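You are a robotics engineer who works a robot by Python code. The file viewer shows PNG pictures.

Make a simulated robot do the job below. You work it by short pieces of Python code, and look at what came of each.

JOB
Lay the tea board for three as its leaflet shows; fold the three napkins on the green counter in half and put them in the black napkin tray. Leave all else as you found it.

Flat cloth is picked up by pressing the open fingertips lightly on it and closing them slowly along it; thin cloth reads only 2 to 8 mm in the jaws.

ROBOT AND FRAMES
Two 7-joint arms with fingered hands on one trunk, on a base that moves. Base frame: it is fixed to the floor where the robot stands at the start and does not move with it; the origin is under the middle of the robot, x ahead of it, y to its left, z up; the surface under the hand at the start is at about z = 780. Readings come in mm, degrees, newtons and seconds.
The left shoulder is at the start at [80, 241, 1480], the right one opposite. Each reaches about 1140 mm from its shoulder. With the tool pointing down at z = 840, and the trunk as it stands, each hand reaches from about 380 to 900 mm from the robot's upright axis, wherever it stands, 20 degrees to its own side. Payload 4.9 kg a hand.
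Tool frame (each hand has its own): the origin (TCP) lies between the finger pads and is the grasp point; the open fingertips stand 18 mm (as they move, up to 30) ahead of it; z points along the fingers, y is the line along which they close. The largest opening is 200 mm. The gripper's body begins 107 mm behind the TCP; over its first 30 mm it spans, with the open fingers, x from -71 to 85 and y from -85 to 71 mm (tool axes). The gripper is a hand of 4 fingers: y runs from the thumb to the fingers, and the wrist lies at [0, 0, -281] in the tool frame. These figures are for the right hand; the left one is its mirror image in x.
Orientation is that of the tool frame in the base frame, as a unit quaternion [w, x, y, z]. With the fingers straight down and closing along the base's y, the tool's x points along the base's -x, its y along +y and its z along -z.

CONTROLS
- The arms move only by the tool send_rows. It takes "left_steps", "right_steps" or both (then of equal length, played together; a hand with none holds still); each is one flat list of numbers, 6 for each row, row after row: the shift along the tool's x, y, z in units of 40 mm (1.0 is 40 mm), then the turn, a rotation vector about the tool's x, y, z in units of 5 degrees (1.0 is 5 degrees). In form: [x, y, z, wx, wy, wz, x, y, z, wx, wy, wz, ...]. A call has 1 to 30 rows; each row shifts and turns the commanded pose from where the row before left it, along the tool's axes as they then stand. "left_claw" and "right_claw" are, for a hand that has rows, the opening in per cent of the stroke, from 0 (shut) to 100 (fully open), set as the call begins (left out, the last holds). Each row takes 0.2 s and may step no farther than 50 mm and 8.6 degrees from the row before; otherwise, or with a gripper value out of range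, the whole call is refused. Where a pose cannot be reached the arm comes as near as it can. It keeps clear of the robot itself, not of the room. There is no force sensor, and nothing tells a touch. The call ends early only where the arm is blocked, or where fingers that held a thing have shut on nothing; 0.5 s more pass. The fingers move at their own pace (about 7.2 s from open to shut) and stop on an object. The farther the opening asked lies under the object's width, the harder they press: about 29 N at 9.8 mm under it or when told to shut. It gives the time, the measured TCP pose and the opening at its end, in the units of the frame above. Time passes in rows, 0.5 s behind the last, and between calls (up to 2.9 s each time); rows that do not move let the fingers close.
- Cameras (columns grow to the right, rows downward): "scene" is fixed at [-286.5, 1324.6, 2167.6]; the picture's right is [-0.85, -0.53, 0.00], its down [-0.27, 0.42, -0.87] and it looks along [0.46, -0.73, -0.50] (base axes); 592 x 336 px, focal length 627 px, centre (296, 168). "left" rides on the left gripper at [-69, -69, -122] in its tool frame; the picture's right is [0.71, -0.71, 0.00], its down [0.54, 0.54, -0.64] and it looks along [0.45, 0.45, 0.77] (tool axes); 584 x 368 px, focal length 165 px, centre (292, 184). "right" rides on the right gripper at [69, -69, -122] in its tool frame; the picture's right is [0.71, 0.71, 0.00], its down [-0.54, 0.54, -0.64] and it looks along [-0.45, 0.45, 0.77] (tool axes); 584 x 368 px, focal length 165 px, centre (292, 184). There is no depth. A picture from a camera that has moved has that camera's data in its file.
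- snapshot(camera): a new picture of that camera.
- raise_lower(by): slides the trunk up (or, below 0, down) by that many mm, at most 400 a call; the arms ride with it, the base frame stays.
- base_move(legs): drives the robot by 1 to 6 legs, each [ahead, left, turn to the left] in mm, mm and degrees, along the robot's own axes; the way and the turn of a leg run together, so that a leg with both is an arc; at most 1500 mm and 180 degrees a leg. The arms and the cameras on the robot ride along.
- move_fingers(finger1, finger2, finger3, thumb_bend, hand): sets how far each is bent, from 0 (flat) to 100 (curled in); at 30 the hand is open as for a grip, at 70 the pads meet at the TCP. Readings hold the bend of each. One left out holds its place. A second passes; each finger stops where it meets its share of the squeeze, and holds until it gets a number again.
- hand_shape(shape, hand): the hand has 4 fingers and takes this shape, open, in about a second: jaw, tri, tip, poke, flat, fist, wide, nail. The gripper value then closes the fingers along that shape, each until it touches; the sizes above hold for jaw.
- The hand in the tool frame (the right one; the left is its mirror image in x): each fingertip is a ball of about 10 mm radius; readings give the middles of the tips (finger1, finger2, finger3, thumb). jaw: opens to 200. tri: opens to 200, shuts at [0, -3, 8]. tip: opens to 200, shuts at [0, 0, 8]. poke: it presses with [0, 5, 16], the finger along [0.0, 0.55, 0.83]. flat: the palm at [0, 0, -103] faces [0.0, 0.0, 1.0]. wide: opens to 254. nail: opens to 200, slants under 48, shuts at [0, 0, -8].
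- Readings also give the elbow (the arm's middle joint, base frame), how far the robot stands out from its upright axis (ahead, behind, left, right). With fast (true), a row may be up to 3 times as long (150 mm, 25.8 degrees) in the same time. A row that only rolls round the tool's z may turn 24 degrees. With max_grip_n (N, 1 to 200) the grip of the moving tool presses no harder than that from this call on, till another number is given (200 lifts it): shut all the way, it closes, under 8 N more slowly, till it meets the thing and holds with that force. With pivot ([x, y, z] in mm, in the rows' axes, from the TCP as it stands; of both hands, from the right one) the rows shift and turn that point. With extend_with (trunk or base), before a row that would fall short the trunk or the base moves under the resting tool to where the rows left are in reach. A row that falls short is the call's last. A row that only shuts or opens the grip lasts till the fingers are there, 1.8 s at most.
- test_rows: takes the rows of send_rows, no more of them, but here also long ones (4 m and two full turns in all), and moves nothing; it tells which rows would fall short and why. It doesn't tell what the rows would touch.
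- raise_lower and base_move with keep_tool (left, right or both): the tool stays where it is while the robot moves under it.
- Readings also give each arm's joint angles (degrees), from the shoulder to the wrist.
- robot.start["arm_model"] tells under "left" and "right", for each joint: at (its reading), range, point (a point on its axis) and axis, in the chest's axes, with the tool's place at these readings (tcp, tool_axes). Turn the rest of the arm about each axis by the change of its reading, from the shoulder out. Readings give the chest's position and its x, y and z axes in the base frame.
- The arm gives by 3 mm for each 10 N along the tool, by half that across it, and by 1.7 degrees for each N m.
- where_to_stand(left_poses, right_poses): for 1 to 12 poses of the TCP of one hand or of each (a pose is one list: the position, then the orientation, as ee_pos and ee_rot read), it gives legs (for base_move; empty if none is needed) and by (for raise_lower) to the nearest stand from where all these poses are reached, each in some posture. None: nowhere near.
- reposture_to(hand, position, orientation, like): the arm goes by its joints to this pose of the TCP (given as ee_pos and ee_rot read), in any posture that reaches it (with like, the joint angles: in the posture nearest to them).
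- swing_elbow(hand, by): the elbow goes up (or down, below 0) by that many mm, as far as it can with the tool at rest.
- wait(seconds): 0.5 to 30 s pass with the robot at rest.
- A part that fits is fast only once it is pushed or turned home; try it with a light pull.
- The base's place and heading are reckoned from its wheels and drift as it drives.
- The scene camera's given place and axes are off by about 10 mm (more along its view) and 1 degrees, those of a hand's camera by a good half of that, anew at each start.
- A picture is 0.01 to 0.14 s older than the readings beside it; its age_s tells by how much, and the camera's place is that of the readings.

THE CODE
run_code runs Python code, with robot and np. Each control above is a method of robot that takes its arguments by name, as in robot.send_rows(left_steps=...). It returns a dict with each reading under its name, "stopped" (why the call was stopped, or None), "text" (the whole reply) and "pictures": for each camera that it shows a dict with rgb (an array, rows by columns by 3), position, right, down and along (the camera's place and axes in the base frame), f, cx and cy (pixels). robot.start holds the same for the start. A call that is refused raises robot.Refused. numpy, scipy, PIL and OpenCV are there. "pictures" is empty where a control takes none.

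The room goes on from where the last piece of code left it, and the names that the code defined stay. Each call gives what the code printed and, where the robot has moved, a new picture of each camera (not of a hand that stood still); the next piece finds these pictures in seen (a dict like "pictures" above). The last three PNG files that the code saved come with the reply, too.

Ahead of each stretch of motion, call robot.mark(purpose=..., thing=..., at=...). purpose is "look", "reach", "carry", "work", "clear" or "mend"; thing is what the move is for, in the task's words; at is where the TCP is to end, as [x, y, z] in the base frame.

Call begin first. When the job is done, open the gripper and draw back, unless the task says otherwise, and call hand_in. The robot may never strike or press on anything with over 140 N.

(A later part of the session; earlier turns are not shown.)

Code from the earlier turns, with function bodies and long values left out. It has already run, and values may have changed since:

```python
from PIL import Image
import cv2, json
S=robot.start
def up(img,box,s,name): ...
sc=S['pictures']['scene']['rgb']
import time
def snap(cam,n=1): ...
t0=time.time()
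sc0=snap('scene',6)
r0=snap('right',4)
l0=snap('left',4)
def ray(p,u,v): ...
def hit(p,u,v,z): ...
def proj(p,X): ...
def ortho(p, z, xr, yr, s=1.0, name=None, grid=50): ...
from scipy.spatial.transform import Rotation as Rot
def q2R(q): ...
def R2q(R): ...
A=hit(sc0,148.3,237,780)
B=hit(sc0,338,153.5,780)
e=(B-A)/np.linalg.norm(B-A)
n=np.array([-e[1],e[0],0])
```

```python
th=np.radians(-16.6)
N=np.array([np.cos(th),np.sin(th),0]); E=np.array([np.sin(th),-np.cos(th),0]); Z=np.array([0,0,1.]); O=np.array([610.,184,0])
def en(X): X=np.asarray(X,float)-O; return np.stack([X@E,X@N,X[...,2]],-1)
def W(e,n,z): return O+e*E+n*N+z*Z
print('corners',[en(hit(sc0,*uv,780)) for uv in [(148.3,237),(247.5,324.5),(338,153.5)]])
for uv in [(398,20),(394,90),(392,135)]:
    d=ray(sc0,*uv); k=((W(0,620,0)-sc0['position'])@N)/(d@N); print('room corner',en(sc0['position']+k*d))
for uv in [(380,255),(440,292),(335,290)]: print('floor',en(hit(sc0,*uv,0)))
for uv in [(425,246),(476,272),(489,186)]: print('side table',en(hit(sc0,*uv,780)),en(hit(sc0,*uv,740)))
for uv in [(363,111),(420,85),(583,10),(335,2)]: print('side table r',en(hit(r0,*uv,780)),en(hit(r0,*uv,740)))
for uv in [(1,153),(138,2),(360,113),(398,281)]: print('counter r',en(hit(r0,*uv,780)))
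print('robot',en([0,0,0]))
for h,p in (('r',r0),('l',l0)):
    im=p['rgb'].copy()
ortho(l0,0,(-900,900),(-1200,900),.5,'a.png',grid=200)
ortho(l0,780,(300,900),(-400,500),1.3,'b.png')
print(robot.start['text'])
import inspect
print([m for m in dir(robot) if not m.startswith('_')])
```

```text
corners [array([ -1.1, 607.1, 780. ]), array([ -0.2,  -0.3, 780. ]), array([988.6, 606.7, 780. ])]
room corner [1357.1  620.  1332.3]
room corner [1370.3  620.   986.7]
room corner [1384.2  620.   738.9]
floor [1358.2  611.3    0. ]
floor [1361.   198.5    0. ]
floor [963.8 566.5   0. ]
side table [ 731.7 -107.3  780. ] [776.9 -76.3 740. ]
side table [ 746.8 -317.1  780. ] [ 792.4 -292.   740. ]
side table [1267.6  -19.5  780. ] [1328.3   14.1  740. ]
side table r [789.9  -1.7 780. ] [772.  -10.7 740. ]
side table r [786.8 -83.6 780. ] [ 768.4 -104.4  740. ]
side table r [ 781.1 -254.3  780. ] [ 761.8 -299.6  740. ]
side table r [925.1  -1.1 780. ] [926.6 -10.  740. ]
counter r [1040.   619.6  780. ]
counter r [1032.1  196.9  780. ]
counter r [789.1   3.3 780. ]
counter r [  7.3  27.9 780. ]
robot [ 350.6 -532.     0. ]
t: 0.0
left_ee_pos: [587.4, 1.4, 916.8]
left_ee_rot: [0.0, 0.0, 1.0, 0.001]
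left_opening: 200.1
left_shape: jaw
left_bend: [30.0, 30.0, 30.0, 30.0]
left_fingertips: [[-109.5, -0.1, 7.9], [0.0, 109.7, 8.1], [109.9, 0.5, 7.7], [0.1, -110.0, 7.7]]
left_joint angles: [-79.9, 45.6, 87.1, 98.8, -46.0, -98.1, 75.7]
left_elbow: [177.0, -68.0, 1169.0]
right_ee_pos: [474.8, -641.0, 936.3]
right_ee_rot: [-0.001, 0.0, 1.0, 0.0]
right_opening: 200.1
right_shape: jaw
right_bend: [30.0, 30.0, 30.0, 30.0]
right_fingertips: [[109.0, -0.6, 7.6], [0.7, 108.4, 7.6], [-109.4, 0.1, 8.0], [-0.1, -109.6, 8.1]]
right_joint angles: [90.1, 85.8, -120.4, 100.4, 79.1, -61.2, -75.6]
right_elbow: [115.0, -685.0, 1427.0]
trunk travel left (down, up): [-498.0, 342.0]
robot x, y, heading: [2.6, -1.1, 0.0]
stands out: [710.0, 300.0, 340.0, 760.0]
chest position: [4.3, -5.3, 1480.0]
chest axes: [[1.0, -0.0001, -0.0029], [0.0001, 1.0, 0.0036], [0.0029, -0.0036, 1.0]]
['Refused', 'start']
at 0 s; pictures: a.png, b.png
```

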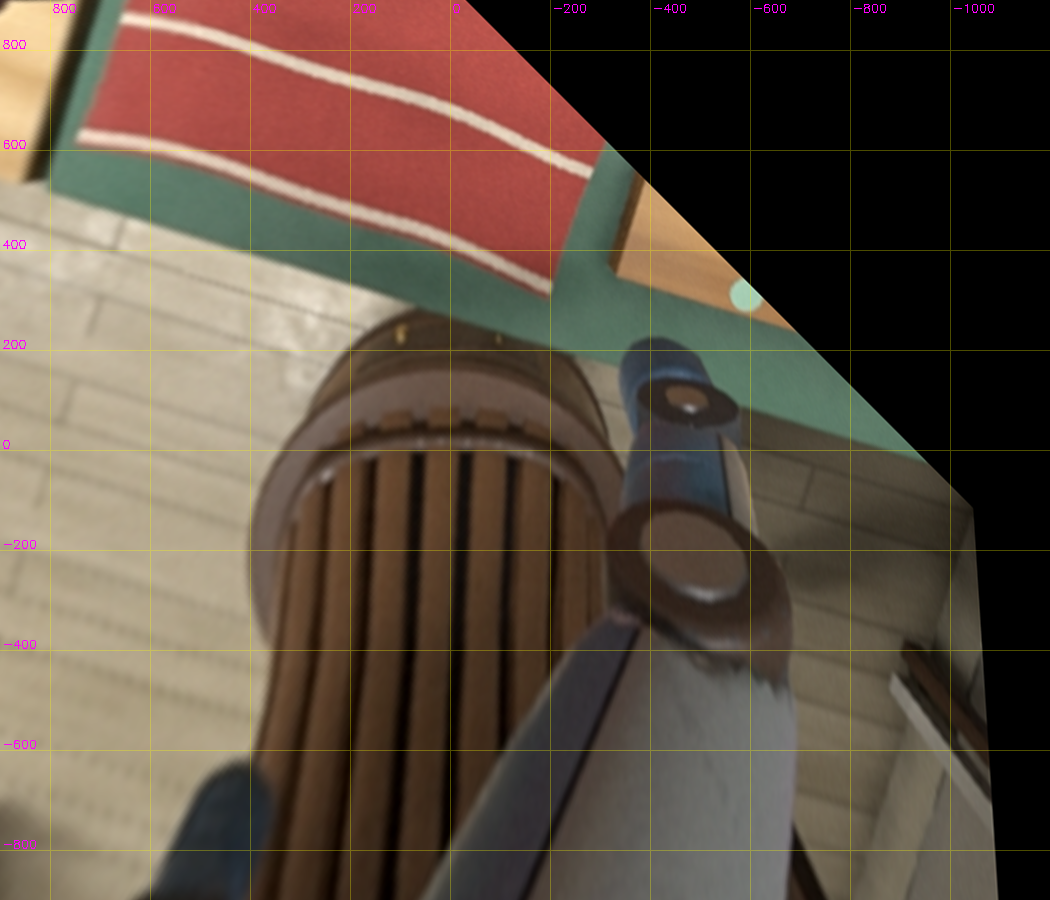

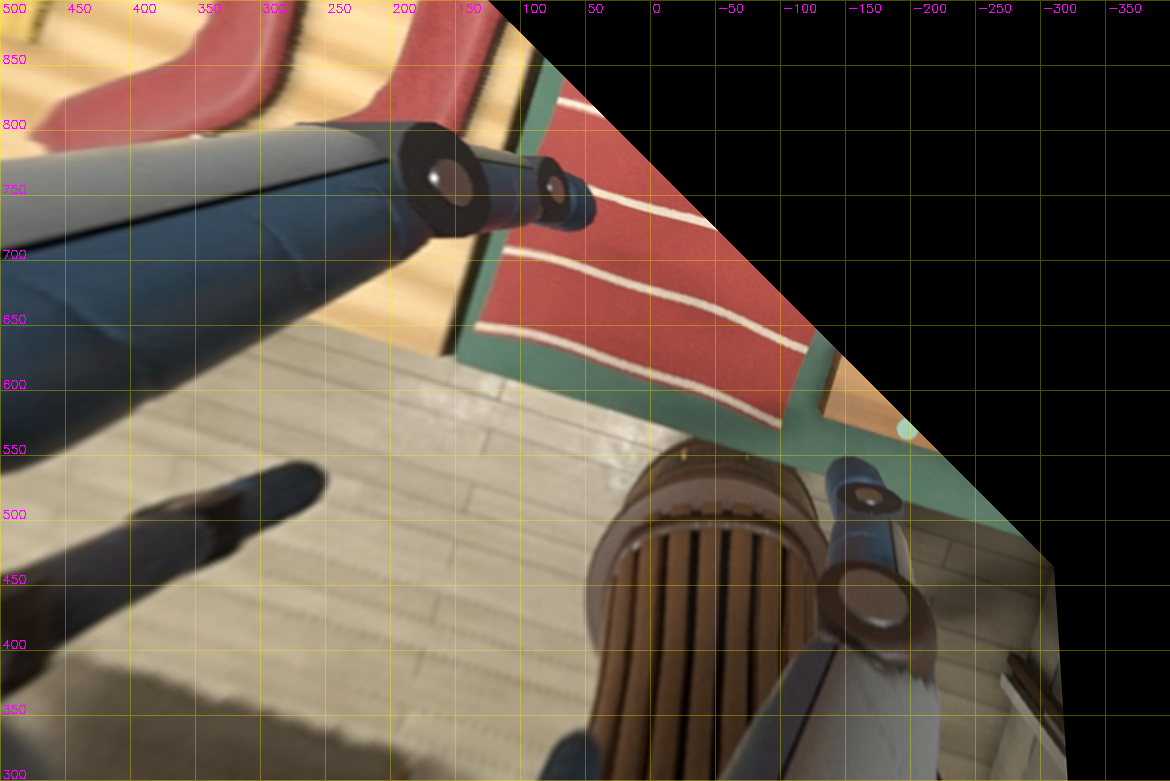

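```python
from scipy.optimize import least_squares
AM=S['arm_model']
def fk(h,q):
    m=AM[h]; R=np.eye(3); t=np.zeros(3); pts=[]
    for i in range(7):
        a=np.array(m['axis'][i]); a=a/np.linalg.norm(a); p=np.array(m['point'][i])
        pts.append(R@p+t)
        Ri=Rot.from_rotvec(a*np.radians(q[i]-m['at'][i])).as_matrix()
        t=t+R@(p-Ri@p); R=R@Ri
    return R@np.array(m['tcp'])+t, R@np.array(m['tool_axes']).T, pts
def Rz(a): return Rot.from_euler('z',a,degrees=True).as_matrix()
D0=np.diag([-1.,1,-1])
def Rd(yaw,tilt=0,tiltE=0):
    # yaw relative to the counter; tilt>0: fingers lean away from the robot; tiltE>0: fingers lean to the right
    R=Rz(np.degrees(th)+yaw)@D0
    return Rot.from_rotvec(E*np.radians(tilt)).as_matrix()@Rot.from_rotvec(-N*np.radians(tiltE)).as_matrix()@R
def ik(h,pos,R,chest,CR,q0,wreg=0.02):
    m=AM[h]; lo,hi=np.array(m['range']).T
    p=CR.T@(pos-chest); Rc=CR.T@R
    def f(q):
        t,Rr,_=fk(h,q)
        return np.r_[t-p,300*Rot.from_matrix(Rc.T@Rr).as_rotvec(),wreg*(q-q0)]
    r=least_squares(f,np.clip(q0,lo+3,hi-3),bounds=(lo+2,hi-2))
    t,Rr,pts=fk(h,r.x)
    return r.x,np.linalg.norm(r.fun[:6]),chest+CR@pts[3]
print(np.round(Rd(0,30)[:,2]@np.array([E,N,Z]).T,2).tolist(),np.round(Rd(0,0,30)[:,2]@np.array([E,N,Z]).T,2).tolist())
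CR=Rz(-16.6)
qR=np.array(S['right_joint angles']); qLn=np.array([-60,60,100,100,-70,-60,60.])
for stand in [(440,-330)]:
  for cz in (1480,1380):
    ch=W(*stand,cz); print(stand,cz)
    for nm,(e,n,z) in dict(green=(350,130,900),sA=(390,280,810),wl=(950,380,810),bl=(975,70,810),ws=(720,70,850),tray=(750,450,810)).items():
        q,err,el=ik('right',W(e,n,z),Rd(45),ch,CR,qR); print(nm,q,round(err,1),en(el))
    for yaw in (0,90,180,-90):
        q,err,el=ik('left',W(80,120,980),Rd(yaw),ch,CR,qLn); print('left',yaw,q,round(err,1),en(el))
    for nm,h,(e,n,z),t in [('yl','left',(60,560,800),20),('yr','right',(270,560,800),30),('tl','left',(640,500,810),30),('tr','right',(860,500,810),30)]:
        q,err,el=ik(h,W(e,n,z),Rd(0,t),ch,CR,qR if h=='right' else qLn); print(nm,q,round(err,1),en(el))
```

```text
[0.0, 0.5, -0.87] [0.5, -0.0, -0.87]
(440, -330) 1480
green [  15.8   66.7 -111.5  105.6   61.2  -77.2  -37.5] 0.0 [ 749.5  146.1 1291.8]
sA [  13.2   65.9 -113.2   78.    69.1  -63.9  -60.4] 0.0 [ 731.   146.  1285.4]
wl [  52.2   69.4 -115.1   57.6   84.6  -58.6 -123.5] 0.0 [ 979.1   28.6 1309.3]
bl [  86.6   80.1 -137.5  105.1   62.3  -49.  -101.7] 0.0 [1108.7 -200.  1375.8]
ws [  72.1   69.9 -133.8  123.7   46.6  -69.4  -67.1] 0.0 [1057.4  -99.6 1302.4]
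tray [  32.6   68.1 -112.1   52.2   84.9  -59.8 -109.7] 0.0 [ 864.3  111.5 1301.7]
left 0 [-53.2  61.3 109.3 128.7 -56.3 -94.1  10.8] 0.0 [ 479.7    8.9 1254.4]
left 90 [-45.   79.  117.6 128.7 -63.7 -76.2  90.5] 0.0 [ 476.1   79.6 1377.2]
left 180 [-32.8  97.5 130.  128.7 -68.8 -54.4 170. ] 0.0 [ 408.6  138.6 1513. ]
left -90 [ -61.    38.9  101.1  128.7  -42.3 -113.   -62.7] 0.0 [ 415.4  -84.7 1127.6]
yl [-10.1  60.9  97.3  37.8 -62.1 -47.   48.9] 0.0 [ 222.4  135.8 1258.8]
yr [ -24.9   61.4 -104.1   11.    68.2  -35.5  -32.3] 32.0 [ 476.8   81.  1258.2]
tl [-41.9  58.7  74.8  11.3 -92.2 -37.7 135. ] 5.8 [ 423.9   61.8 1258.5]
tr [  52.6   61.3 -109.    64.8   51.   -35.8  -55.3] 0.0 [ 959.1   12.  1256.7]
(440, -330) 1380
green [  15.2   77.5 -107.9  113.4   71.3  -78.8  -33.1] 0.0 [ 751.9  175.  1273.6]
sA [  16.1   74.2 -110.9   89.    73.7  -69.4  -56.3] 0.0 [ 757.3  166.2 1246.5]
wl [  57.    78.  -113.6   70.7   86.   -64.1 -117.9] 0.0 [1019.2   14.2 1273.8]
bl [  90.1   88.5 -131.3  115.7   67.9  -54.4 -101.7] 0.0 [1122.1 -223.9 1343.9]
ws [  71.9   78.5 -126.6  134.2   55.3  -73.6  -63.8] 0.0 [1077.6  -87.8 1269.9]
tray [  38.    76.6 -111.2   66.3   85.8  -65.5 -103.3] 0.0 [ 911.4  109.7 1264.8]
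left 0 [-49.2  72.5 100.6 134.7 -70.5 -94.8   3.8] 0.0 [ 489.1   54.  1240.1]
left 90 [-46.4  84.3 106.2 134.7 -74.6 -82.5  89.9] 0.0 [ 487.8   80.9 1325.8]
left 180 [-24.  122.  135.1 135.  -85.1 -36.8 170. ] 1.8 [ 327.   117.6 1593.2]
left -90 [ -51.5   54.    92.   134.7  -61.9 -113.   -78. ] 0.0 [ 451.5    3.7 1117.4]
yl [-19.1  66.7  96.4  56.9 -58.  -58.2  41.8] 0.0 [ 289.2  146.  1199.7]
yr [ -18.3   71.  -111.9   26.5   71.1  -45.5  -26.2] 0.0 [ 508.7  130.7 1221.3]
tl [-59.7  64.1  88.9  45.  -79.1 -43.9 106.6] 0.0 [ 521.1  -14.5 1187. ]
tr [  57.3   68.5 -107.3   78.2   52.3  -44.3  -51.8] 0.0 [1001.4    1.7 1208.1]
at 0 s; pictures: none, as the robot has not moved
```

```python
ch0=np.array(S['chest position'])
Rl=Rz(190)@D0; pl=np.array([480,370,990.])
q,err,el=ik('left',pl,Rl,ch0,np.eye(3),np.array([50,55,-115,110,60,-70,-60.])); print(q,err,el)
robot.mark(purpose='clear',thing='the tea board: left arm out of the way, ready by the napkins',at=pl.tolist())
try:
    r=robot.reposture_to(hand='left',position=pl.tolist(),orientation=R2q(Rl),like=q.tolist()); print(r['text'])
except robot.Refused as ex: print('refused',ex)
```

```text
[  82.2   70.7 -109.9  125.4   62.8  -86.2  -32.4] 0.004293324661136246 [ 176.   648.5 1316.9]
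t: 11.4
left_ee_pos: [480.3, 370.3, 990.1]
left_ee_rot: [-0.001, 0.996, 0.089, 0.001]
left_opening: 200.1
left_shape: jaw
left_bend: [30.0, 30.0, 30.0, 30.0]
left_fingertips: [[-109.5, -0.1, 7.9], [0.0, 109.7, 8.1], [109.9, 0.5, 7.7], [0.1, -110.0, 7.7]]
left_joint angles: [82.7, 70.1, -109.7, 125.9, 62.3, -86.6, -32.4]
left_elbow: [171.0, 649.0, 1315.0]
right_ee_pos: [474.8, -640.7, 936.4]
right_ee_rot: [-0.002, 0.0, 1.0, 0.001]
right_opening: 200.1
right_shape: jaw
right_bend: [30.0, 30.0, 30.0, 30.0]
right_fingertips: [[109.0, -0.6, 7.6], [0.7, 108.4, 7.6], [-109.4, 0.1, 8.0], [-0.1, -109.6, 8.1]]
right_joint angles: [90.0, 85.7, -120.3, 99.8, 79.5, -61.1, -76.3]
right_elbow: [115.0, -685.0, 1425.0]
trunk travel left (down, up): [-498.0, 342.0]
robot x, y, heading: [2.6, -1.1, 0.0]
stands out: [600.0, 300.0, 740.0, 760.0]
chest position: [3.9, -1.0, 1479.6]
chest axes: [[1.0, -0.0001, -0.0026], [0.0001, 1.0, 0.0007], [0.0026, -0.0007, 1.0]]
at 11 s; pictures: scene, left
```

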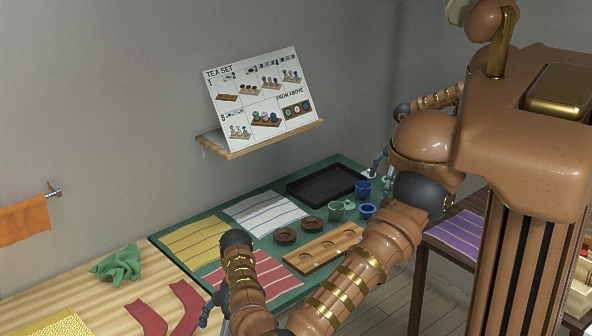

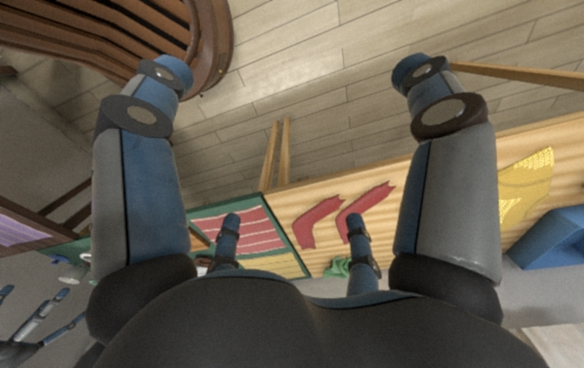

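```python
sc1=snap('scene',6)
up(sc1['rgb'],(260,145,420,285),8,'a.png')
robot.mark(purpose='reach',thing='the tea things: stand square to the green counter',at=[475,-641,936])
r=robot.base_move(legs=[[185,-108,-16.6]],keep_tool='right'); print(r['text'])
print(en([r['robot x, y, heading'][0],r['robot x, y, heading'][1],0]))
```

```text
t: 16.1
left_ee_pos: [733.1, 85.1, 989.5]
left_ee_rot: [-0.001, 0.999, -0.054, 0.001]
left_opening: 200.1
left_shape: jaw
left_bend: [30.0, 30.0, 30.0, 30.0]
left_fingertips: [[-109.5, -0.1, 7.9], [0.0, 109.7, 8.1], [109.9, 0.5, 7.7], [0.1, -110.0, 7.7]]
left_joint angles: [82.7, 70.1, -109.7, 125.9, 62.2, -86.6, -32.3]
left_elbow: [515.0, 439.0, 1315.0]
right_ee_pos: [477.7, -640.6, 937.0]
right_ee_rot: [-0.004, 0.0, 1.0, 0.0]
right_opening: 200.1
right_shape: jaw
right_bend: [30.0, 30.0, 30.0, 30.0]
right_fingertips: [[109.0, -0.6, 7.6], [0.7, 108.4, 7.6], [-109.4, 0.1, 8.0], [-0.1, -109.6, 8.1]]
right_joint angles: [81.1, 82.5, -125.0, 125.4, 61.8, -67.3, -53.9]
right_elbow: [153.0, -829.0, 1398.0]
trunk travel left (down, up): [-498.0, 342.0]
robot x, y, heading: [170.1, -133.7, -16.2]
stands out: [600.0, 300.0, 740.0, 750.0]
chest position: [172.4, -136.7, 1479.9]
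chest axes: [[0.9596, -0.2814, -0.0034], [0.2814, 0.9596, 0.0005], [0.0031, -0.0014, 1.0]]
[ 430.1 -330.8    0. ]
at 16 s; pictures: scene, left, a.png
```

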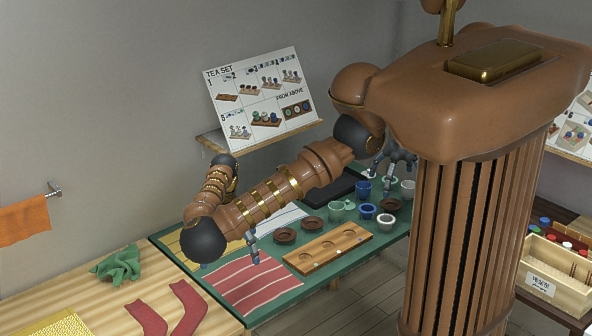

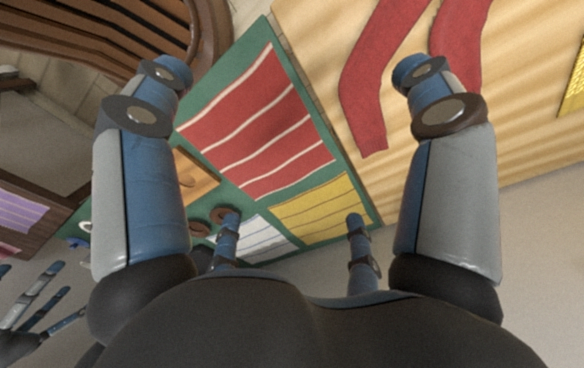

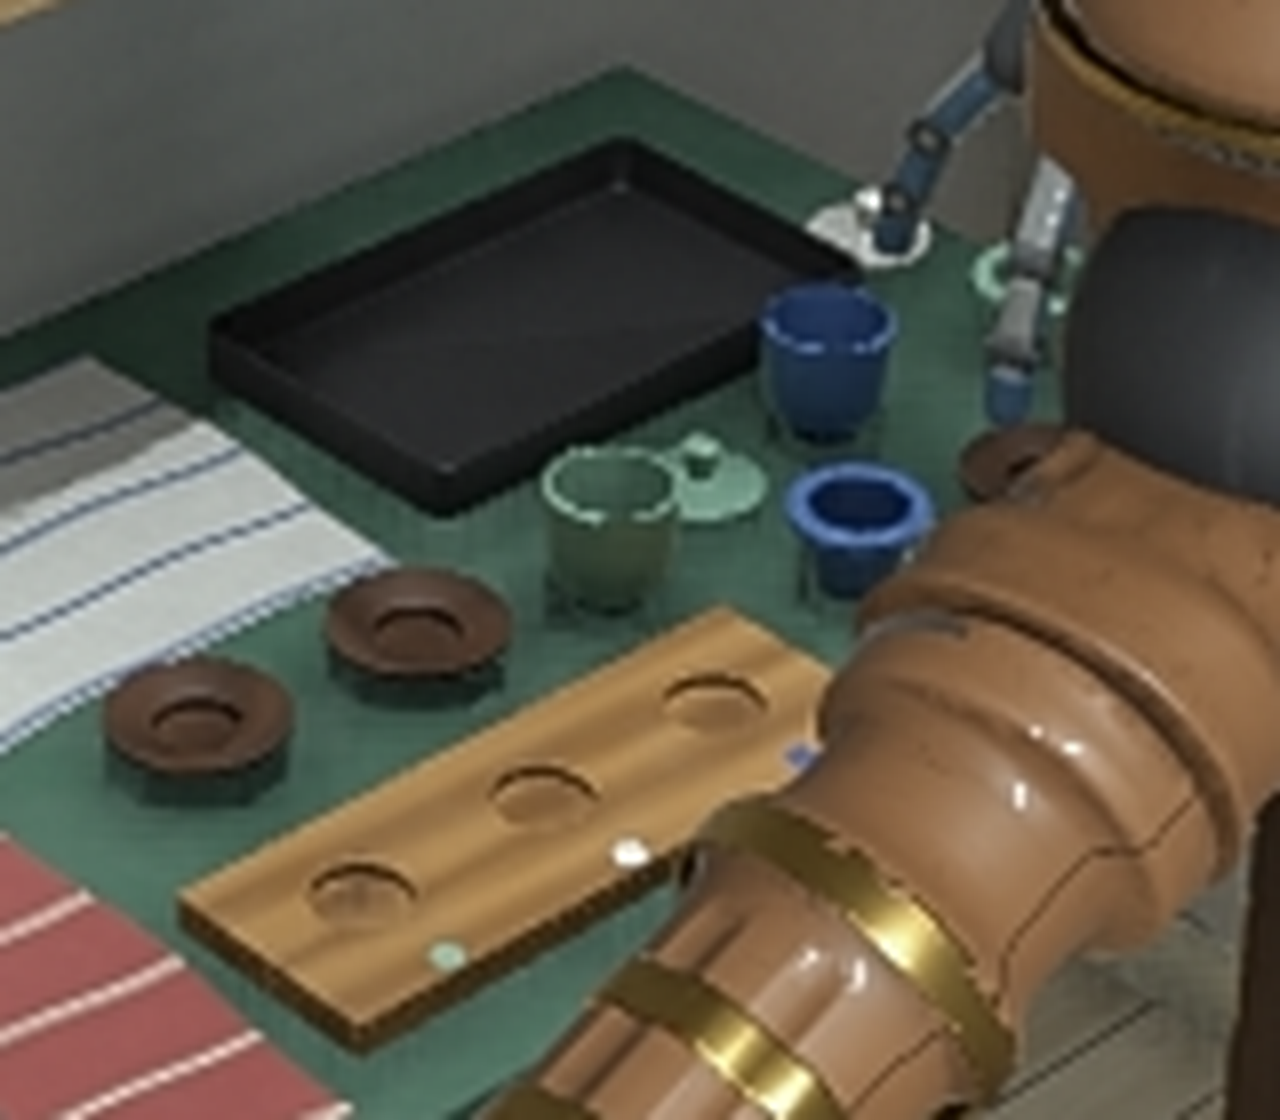

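```python
from scipy.spatial.transform import Slerp
ST=dict(r)
def upd(r):
    global ST
    for k,v in r.items():
        if k!='pictures': ST[k]=v
    return r
def pose(h): return np.array(ST[h+'_ee_pos'],float),q2R(ST[h+'_ee_rot'])
def plan(h,wps,step=35,astep=7,n=None,start=None,ease=True):
    p,R=start if start is not None else pose(h)
    P=[p]+[np.asarray(w[0],float) for w in wps]; Rs=[R]
    for w in wps: Rs.append(Rs[-1] if w[1] is None else w[1])
    cost=[0]
    for i in range(len(wps)):
        st=wps[i][2] if len(wps[i])>2 else step
        a=np.degrees(Rot.from_matrix(Rs[i].T@Rs[i+1]).magnitude())
        cost.append(cost[-1]+max(np.linalg.norm(P[i+1]-P[i])/st,a/astep,1e-6))
    cost=np.array(cost); nn=n or max(1,int(np.ceil(cost[-1])))
    s=np.linspace(0,cost[-1],nn+1); s[-1]=cost[-1]
    sl=Slerp(cost,Rot.from_matrix(np.array(Rs)))
    PP=np.stack([np.interp(s,cost,np.array(P)[:,k]) for k in range(3)],1); RR=sl(s).as_matrix()
    rows=[]
    for i in range(nn):
        rows+=list(RR[i].T@(PP[i+1]-PP[i])/40)+list(np.degrees(Rot.from_matrix(RR[i].T@RR[i+1]).as_rotvec())/5)
    return [float(x) for x in rows]
def yaw_of(R):
    x=R@np.array([-1,0,0.]); return (np.degrees(np.arctan2(x[1],x[0])-th)+180)%360-180
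def show(h):
    p,R=pose(h); print(h,'t',ST['t'],'enz',en(p),'yaw %.1f'%yaw_of(R),'zaxis',np.round(R[:,2]@np.array([E,N,Z]).T,3).tolist(),'open',ST[h+'_opening'],'q',ST[h+'_joint angles'],'stopped',ST['stopped'])
def go(h,wps,claw=None,step=35,hold=0,**kw):
    rows=plan(h,wps,step) if wps else []
    rows+=[0.]*6*hold
    while rows:
        a={h+'_steps':rows[:180]}; rows=rows[180:]
        if claw is not None: a[h+'_claw']=claw; claw=None
        r=upd(robot.send_rows(**a,**kw))
        if r['stopped']: print(r['text']); break
    show(h); return r
V={}
def view(name,h='right',n=3):
    p=snap(h,n); t,R=pose(h)
    p['t']=t; p['R']=R; p['h']=h; p['tips']=np.array(ST[h+'_fingertips']); V[name]=p; return p
view('v0')
robot.mark(purpose='reach',thing='first saucer',at=W(390,275,800).tolist())
r=go('right',[(W(650,130,945),Rd(-5))],claw=80); view('v1')
r=go('right',[(W(490,160,925),Rd(-28))]); view('v2')
print(r['text'])
for k,nm in (('v1','a.png'),('v2','b.png')): up(V[k]['rgb'],(0,0,584,368),3,nm)
```

```text
right t 18.4 enz [650.2 129.4 945.8] yaw -4.8 zaxis [0.0, 0.0, -1.0] open 158.7 q [64.6, 68.2, -117.3, 127.7, 55.9, -83.6, -14.5] stopped None
right t 20.0 enz [489.7 159.8 925.2] yaw -28.4 zaxis [0.006, 0.003, -1.0] open 158.7 q [43.4, 54.4, -106.4, 116.7, 51.0, -93.4, 16.1] stopped None
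t: 20.0
left_ee_pos: [732.5, 86.6, 989.6]
left_ee_rot: [0.0, 0.999, -0.054, 0.001]
left_opening: 200.1
left_shape: jaw
left_bend: [30.0, 30.0, 30.0, 30.0]
left_fingertips: [[-109.5, -0.1, 7.9], [0.0, 109.7, 8.1], [109.9, 0.5, 7.7], [0.1, -110.0, 7.7]]
left_joint angles: [82.7, 70.1, -109.7, 126.1, 62.1, -86.7, -32.2]
left_elbow: [514.0, 440.0, 1315.0]
right_ee_pos: [623.2, -330.9, 925.2]
right_ee_rot: [0.002, 0.383, 0.924, -0.003]
right_opening: 158.7
right_shape: jaw
right_bend: [38.0, 38.0, 38.0, 38.0]
right_fingertips: [[90.6, 0.6, 8.4], [-1.4, 89.9, 8.2], [-89.9, 0.1, 8.9], [-0.6, -90.2, 8.1]]
right_joint angles: [43.4, 54.4, -106.4, 116.7, 51.0, -93.4, 16.1]
right_elbow: [391.0, -676.0, 1210.0]
right joints allow a turn about the tool's z of: [180.0, -220.0]
trunk travel left (down, up): [-498.0, 342.0]
robot x, y, heading: [170.0, -133.6, -16.2]
stands out: [600.0, 300.0, 740.0, 530.0]
chest position: [172.6, -134.4, 1479.6]
chest axes: [[0.9596, -0.2812, -0.0032], [0.2812, 0.9596, -0.001], [0.0034, 0.0, 1.0]]
at 20 s; pictures: scene, right, a.png, b.png
```

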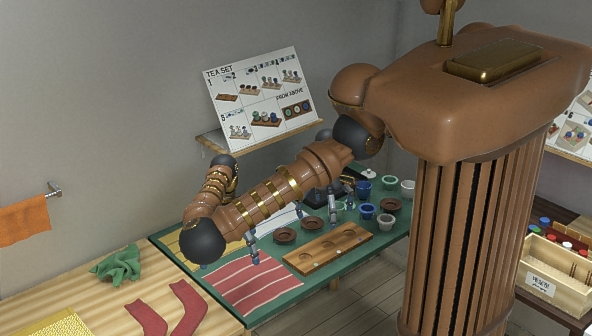

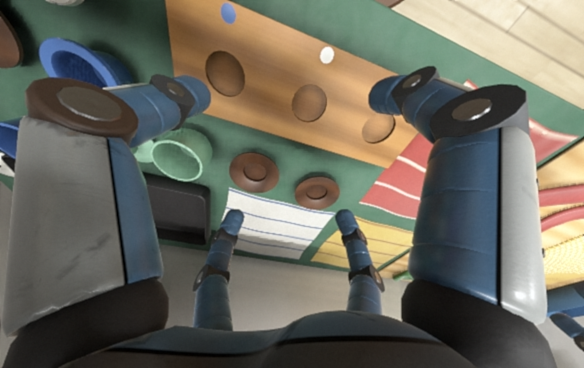

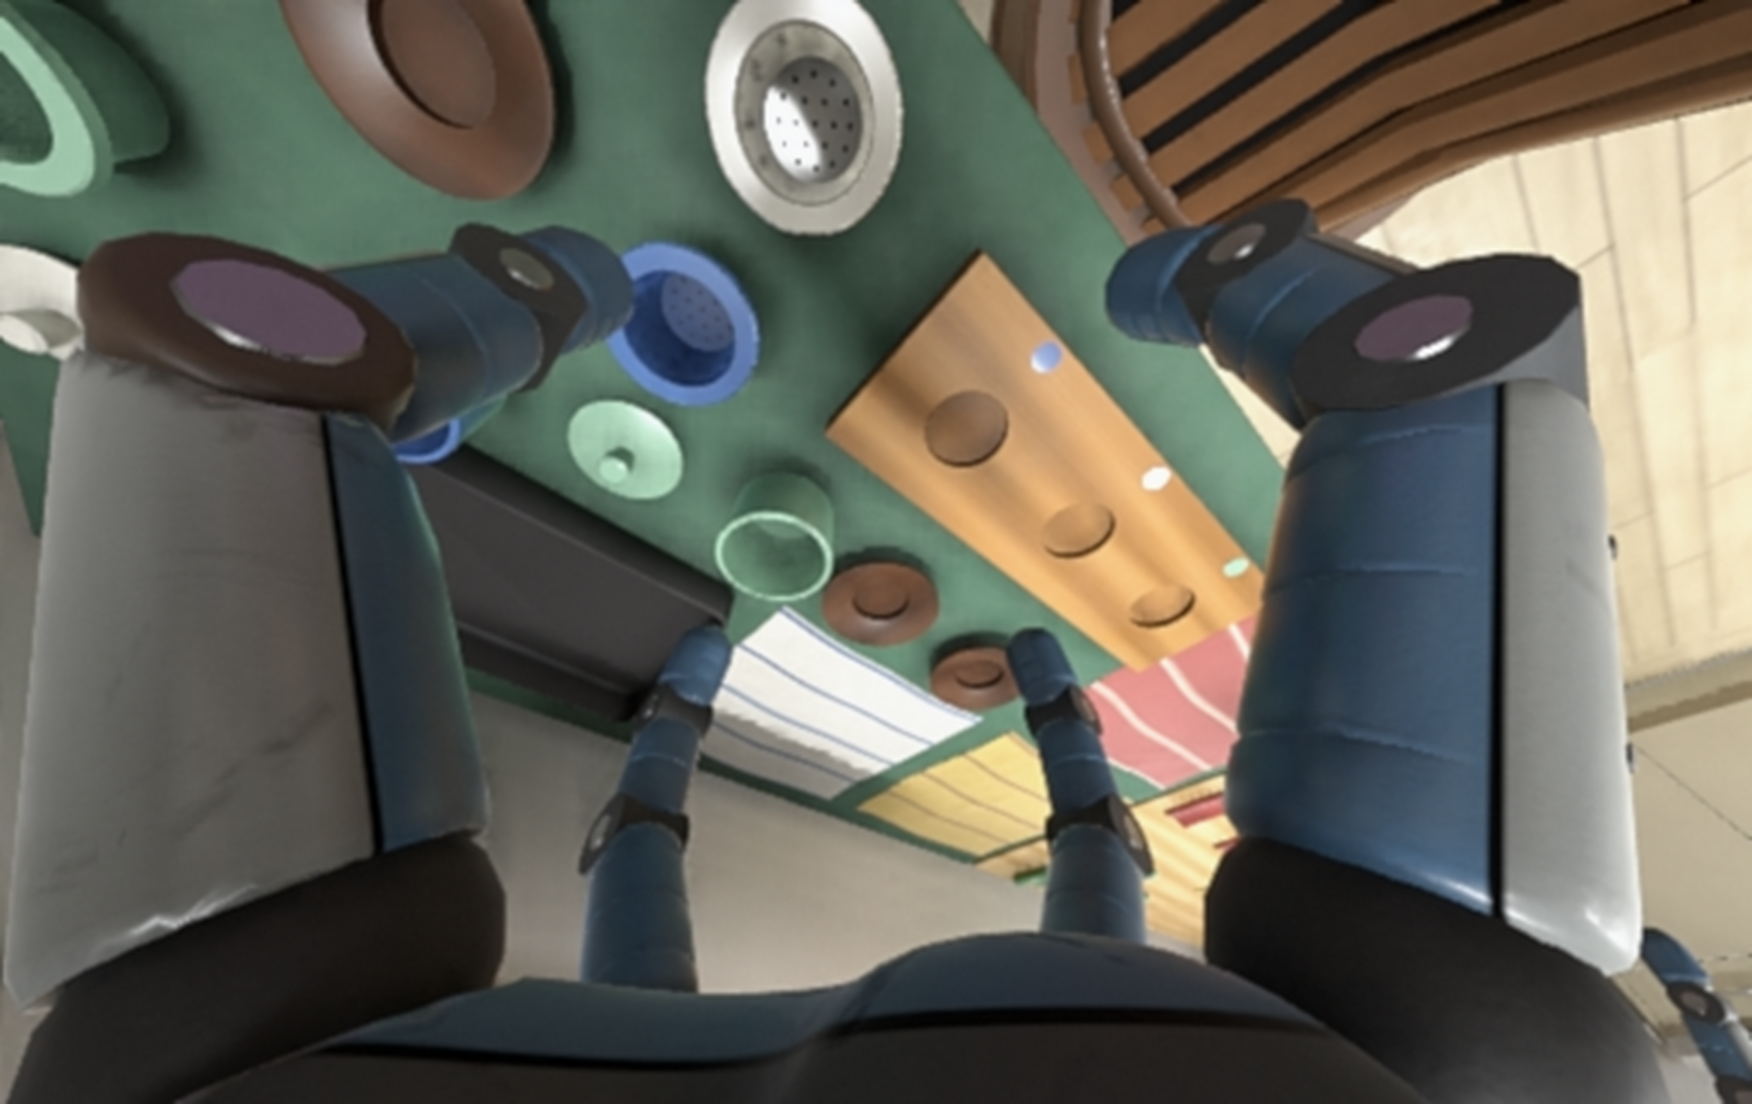

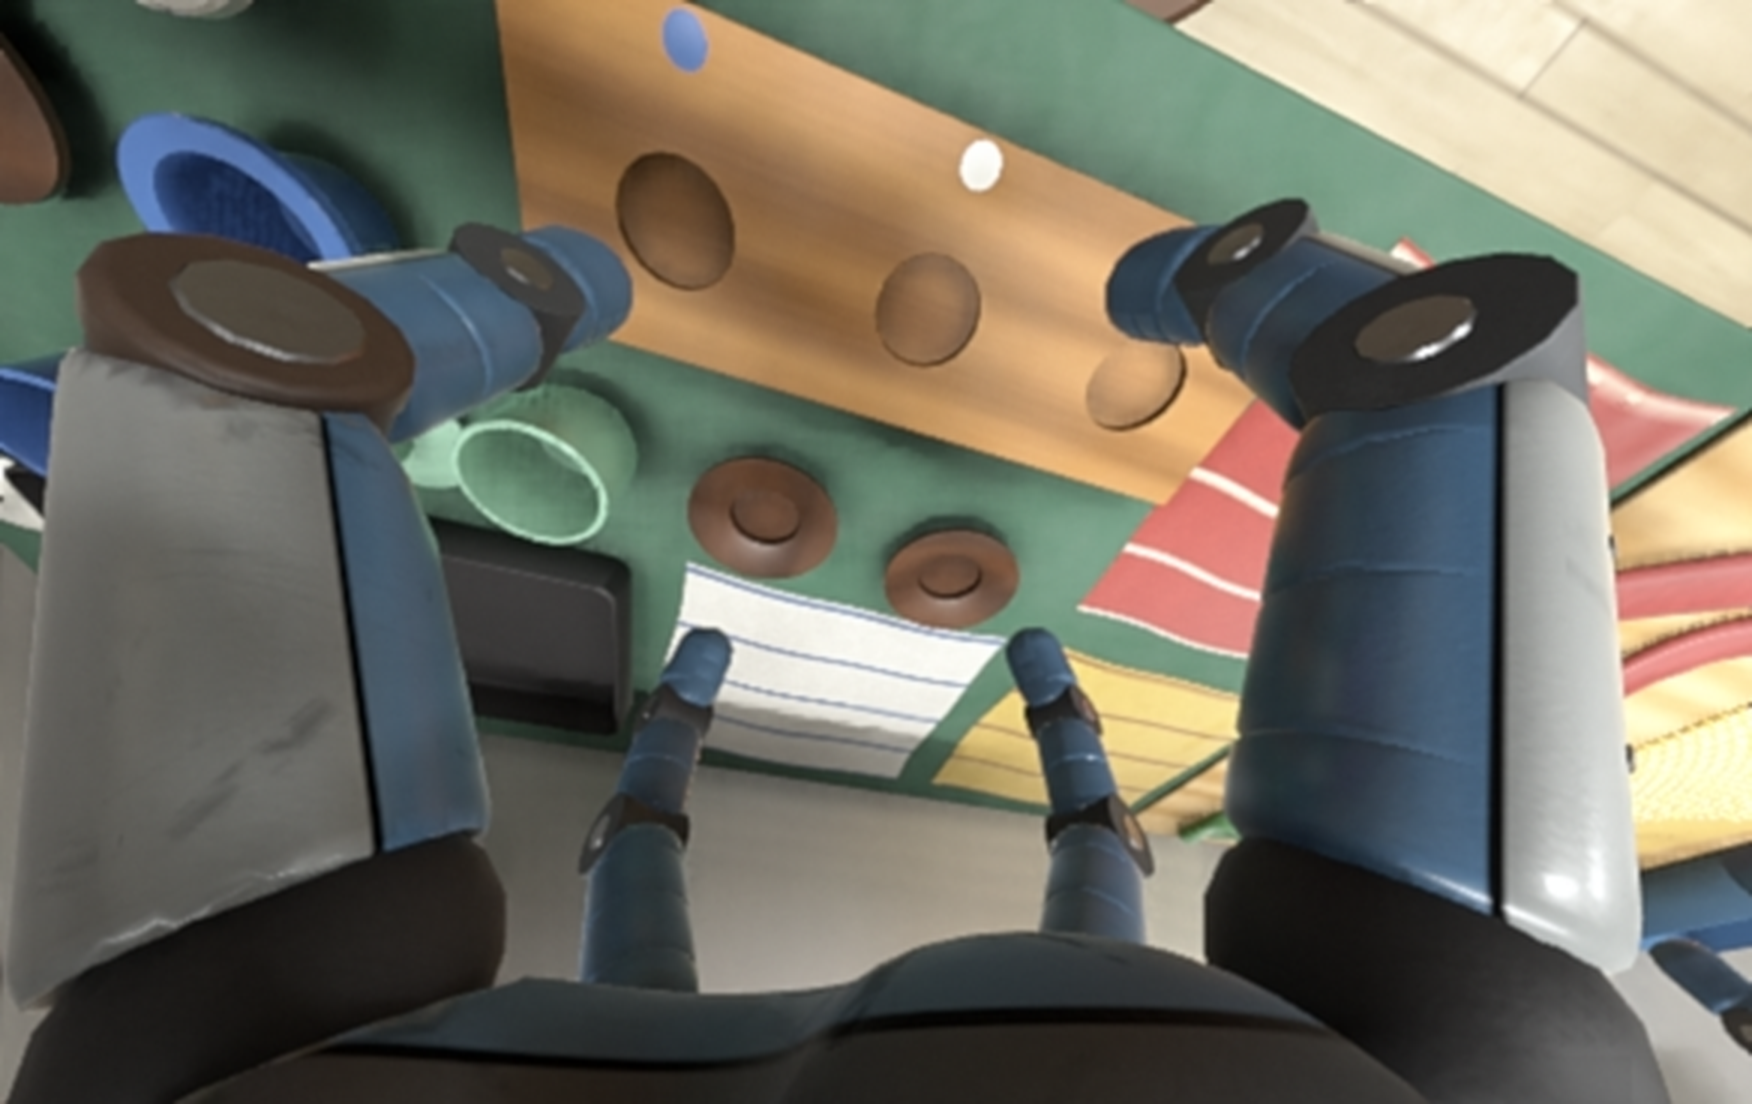

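```python
def snap(cam,n=1):
    ims=[]
    for i in range(n):
        r=upd(robot.snapshot(camera=cam)); p=r['pictures'][cam]; ims.append(p['rgb'].astype(float))
    p=dict(p); p['rgb']=np.clip(np.mean(ims,0)+.5,0,255).astype(np.uint8); return p
r=go('right',[(W(385,272,860),Rd(-45))],claw=68); view('v3'); show('right')
print(ST['right_fingertips'])
for k in V:
    p=V[k]; print(k,np.round(p['R'].T@(p['position']-p['t']),2).tolist(),np.round(p['R'].T@p['along'],4).tolist(),p['age_s'])
for k,nm in (('v0','a.png'),('v3','b.png')): up(V[k]['rgb'],(0,0,584,368),3,nm)
```

```text
right t 21.5 enz [383.8 271.8 860.2] yaw -44.6 zaxis [-0.0, -0.002, -1.0] open 136.5 q [21.0, 50.2, -91.6, 86.9, 50.2, -86.7, 22.5] stopped None
right t 21.5 enz [383.8 271.8 860.2] yaw -44.6 zaxis [-0.0, -0.002, -1.0] open 136.5 q [21.0, 50.2, -91.6, 86.9, 50.2, -86.7, 22.5] stopped None
[[78.0, 0.4, 8.7], [-0.2, 78.0, 8.0], [-78.6, 0.0, 7.7], [-0.7, -77.8, 8.1]]
v0 [68.48, -69.2, -121.66] [-0.4562, 0.4549, 0.7648] 0.038
v1 [68.23, -68.67, -121.9] [-0.4542, 0.4543, 0.7664] 0.037
v2 [68.25, -68.69, -121.74] [-0.4539, 0.4561, 0.7655] 0.03
v3 [68.64, -68.28, -121.81] [-0.4555, 0.4544, 0.7655] 0.041
at 21 s; pictures: scene, right, a.png, b.png
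```

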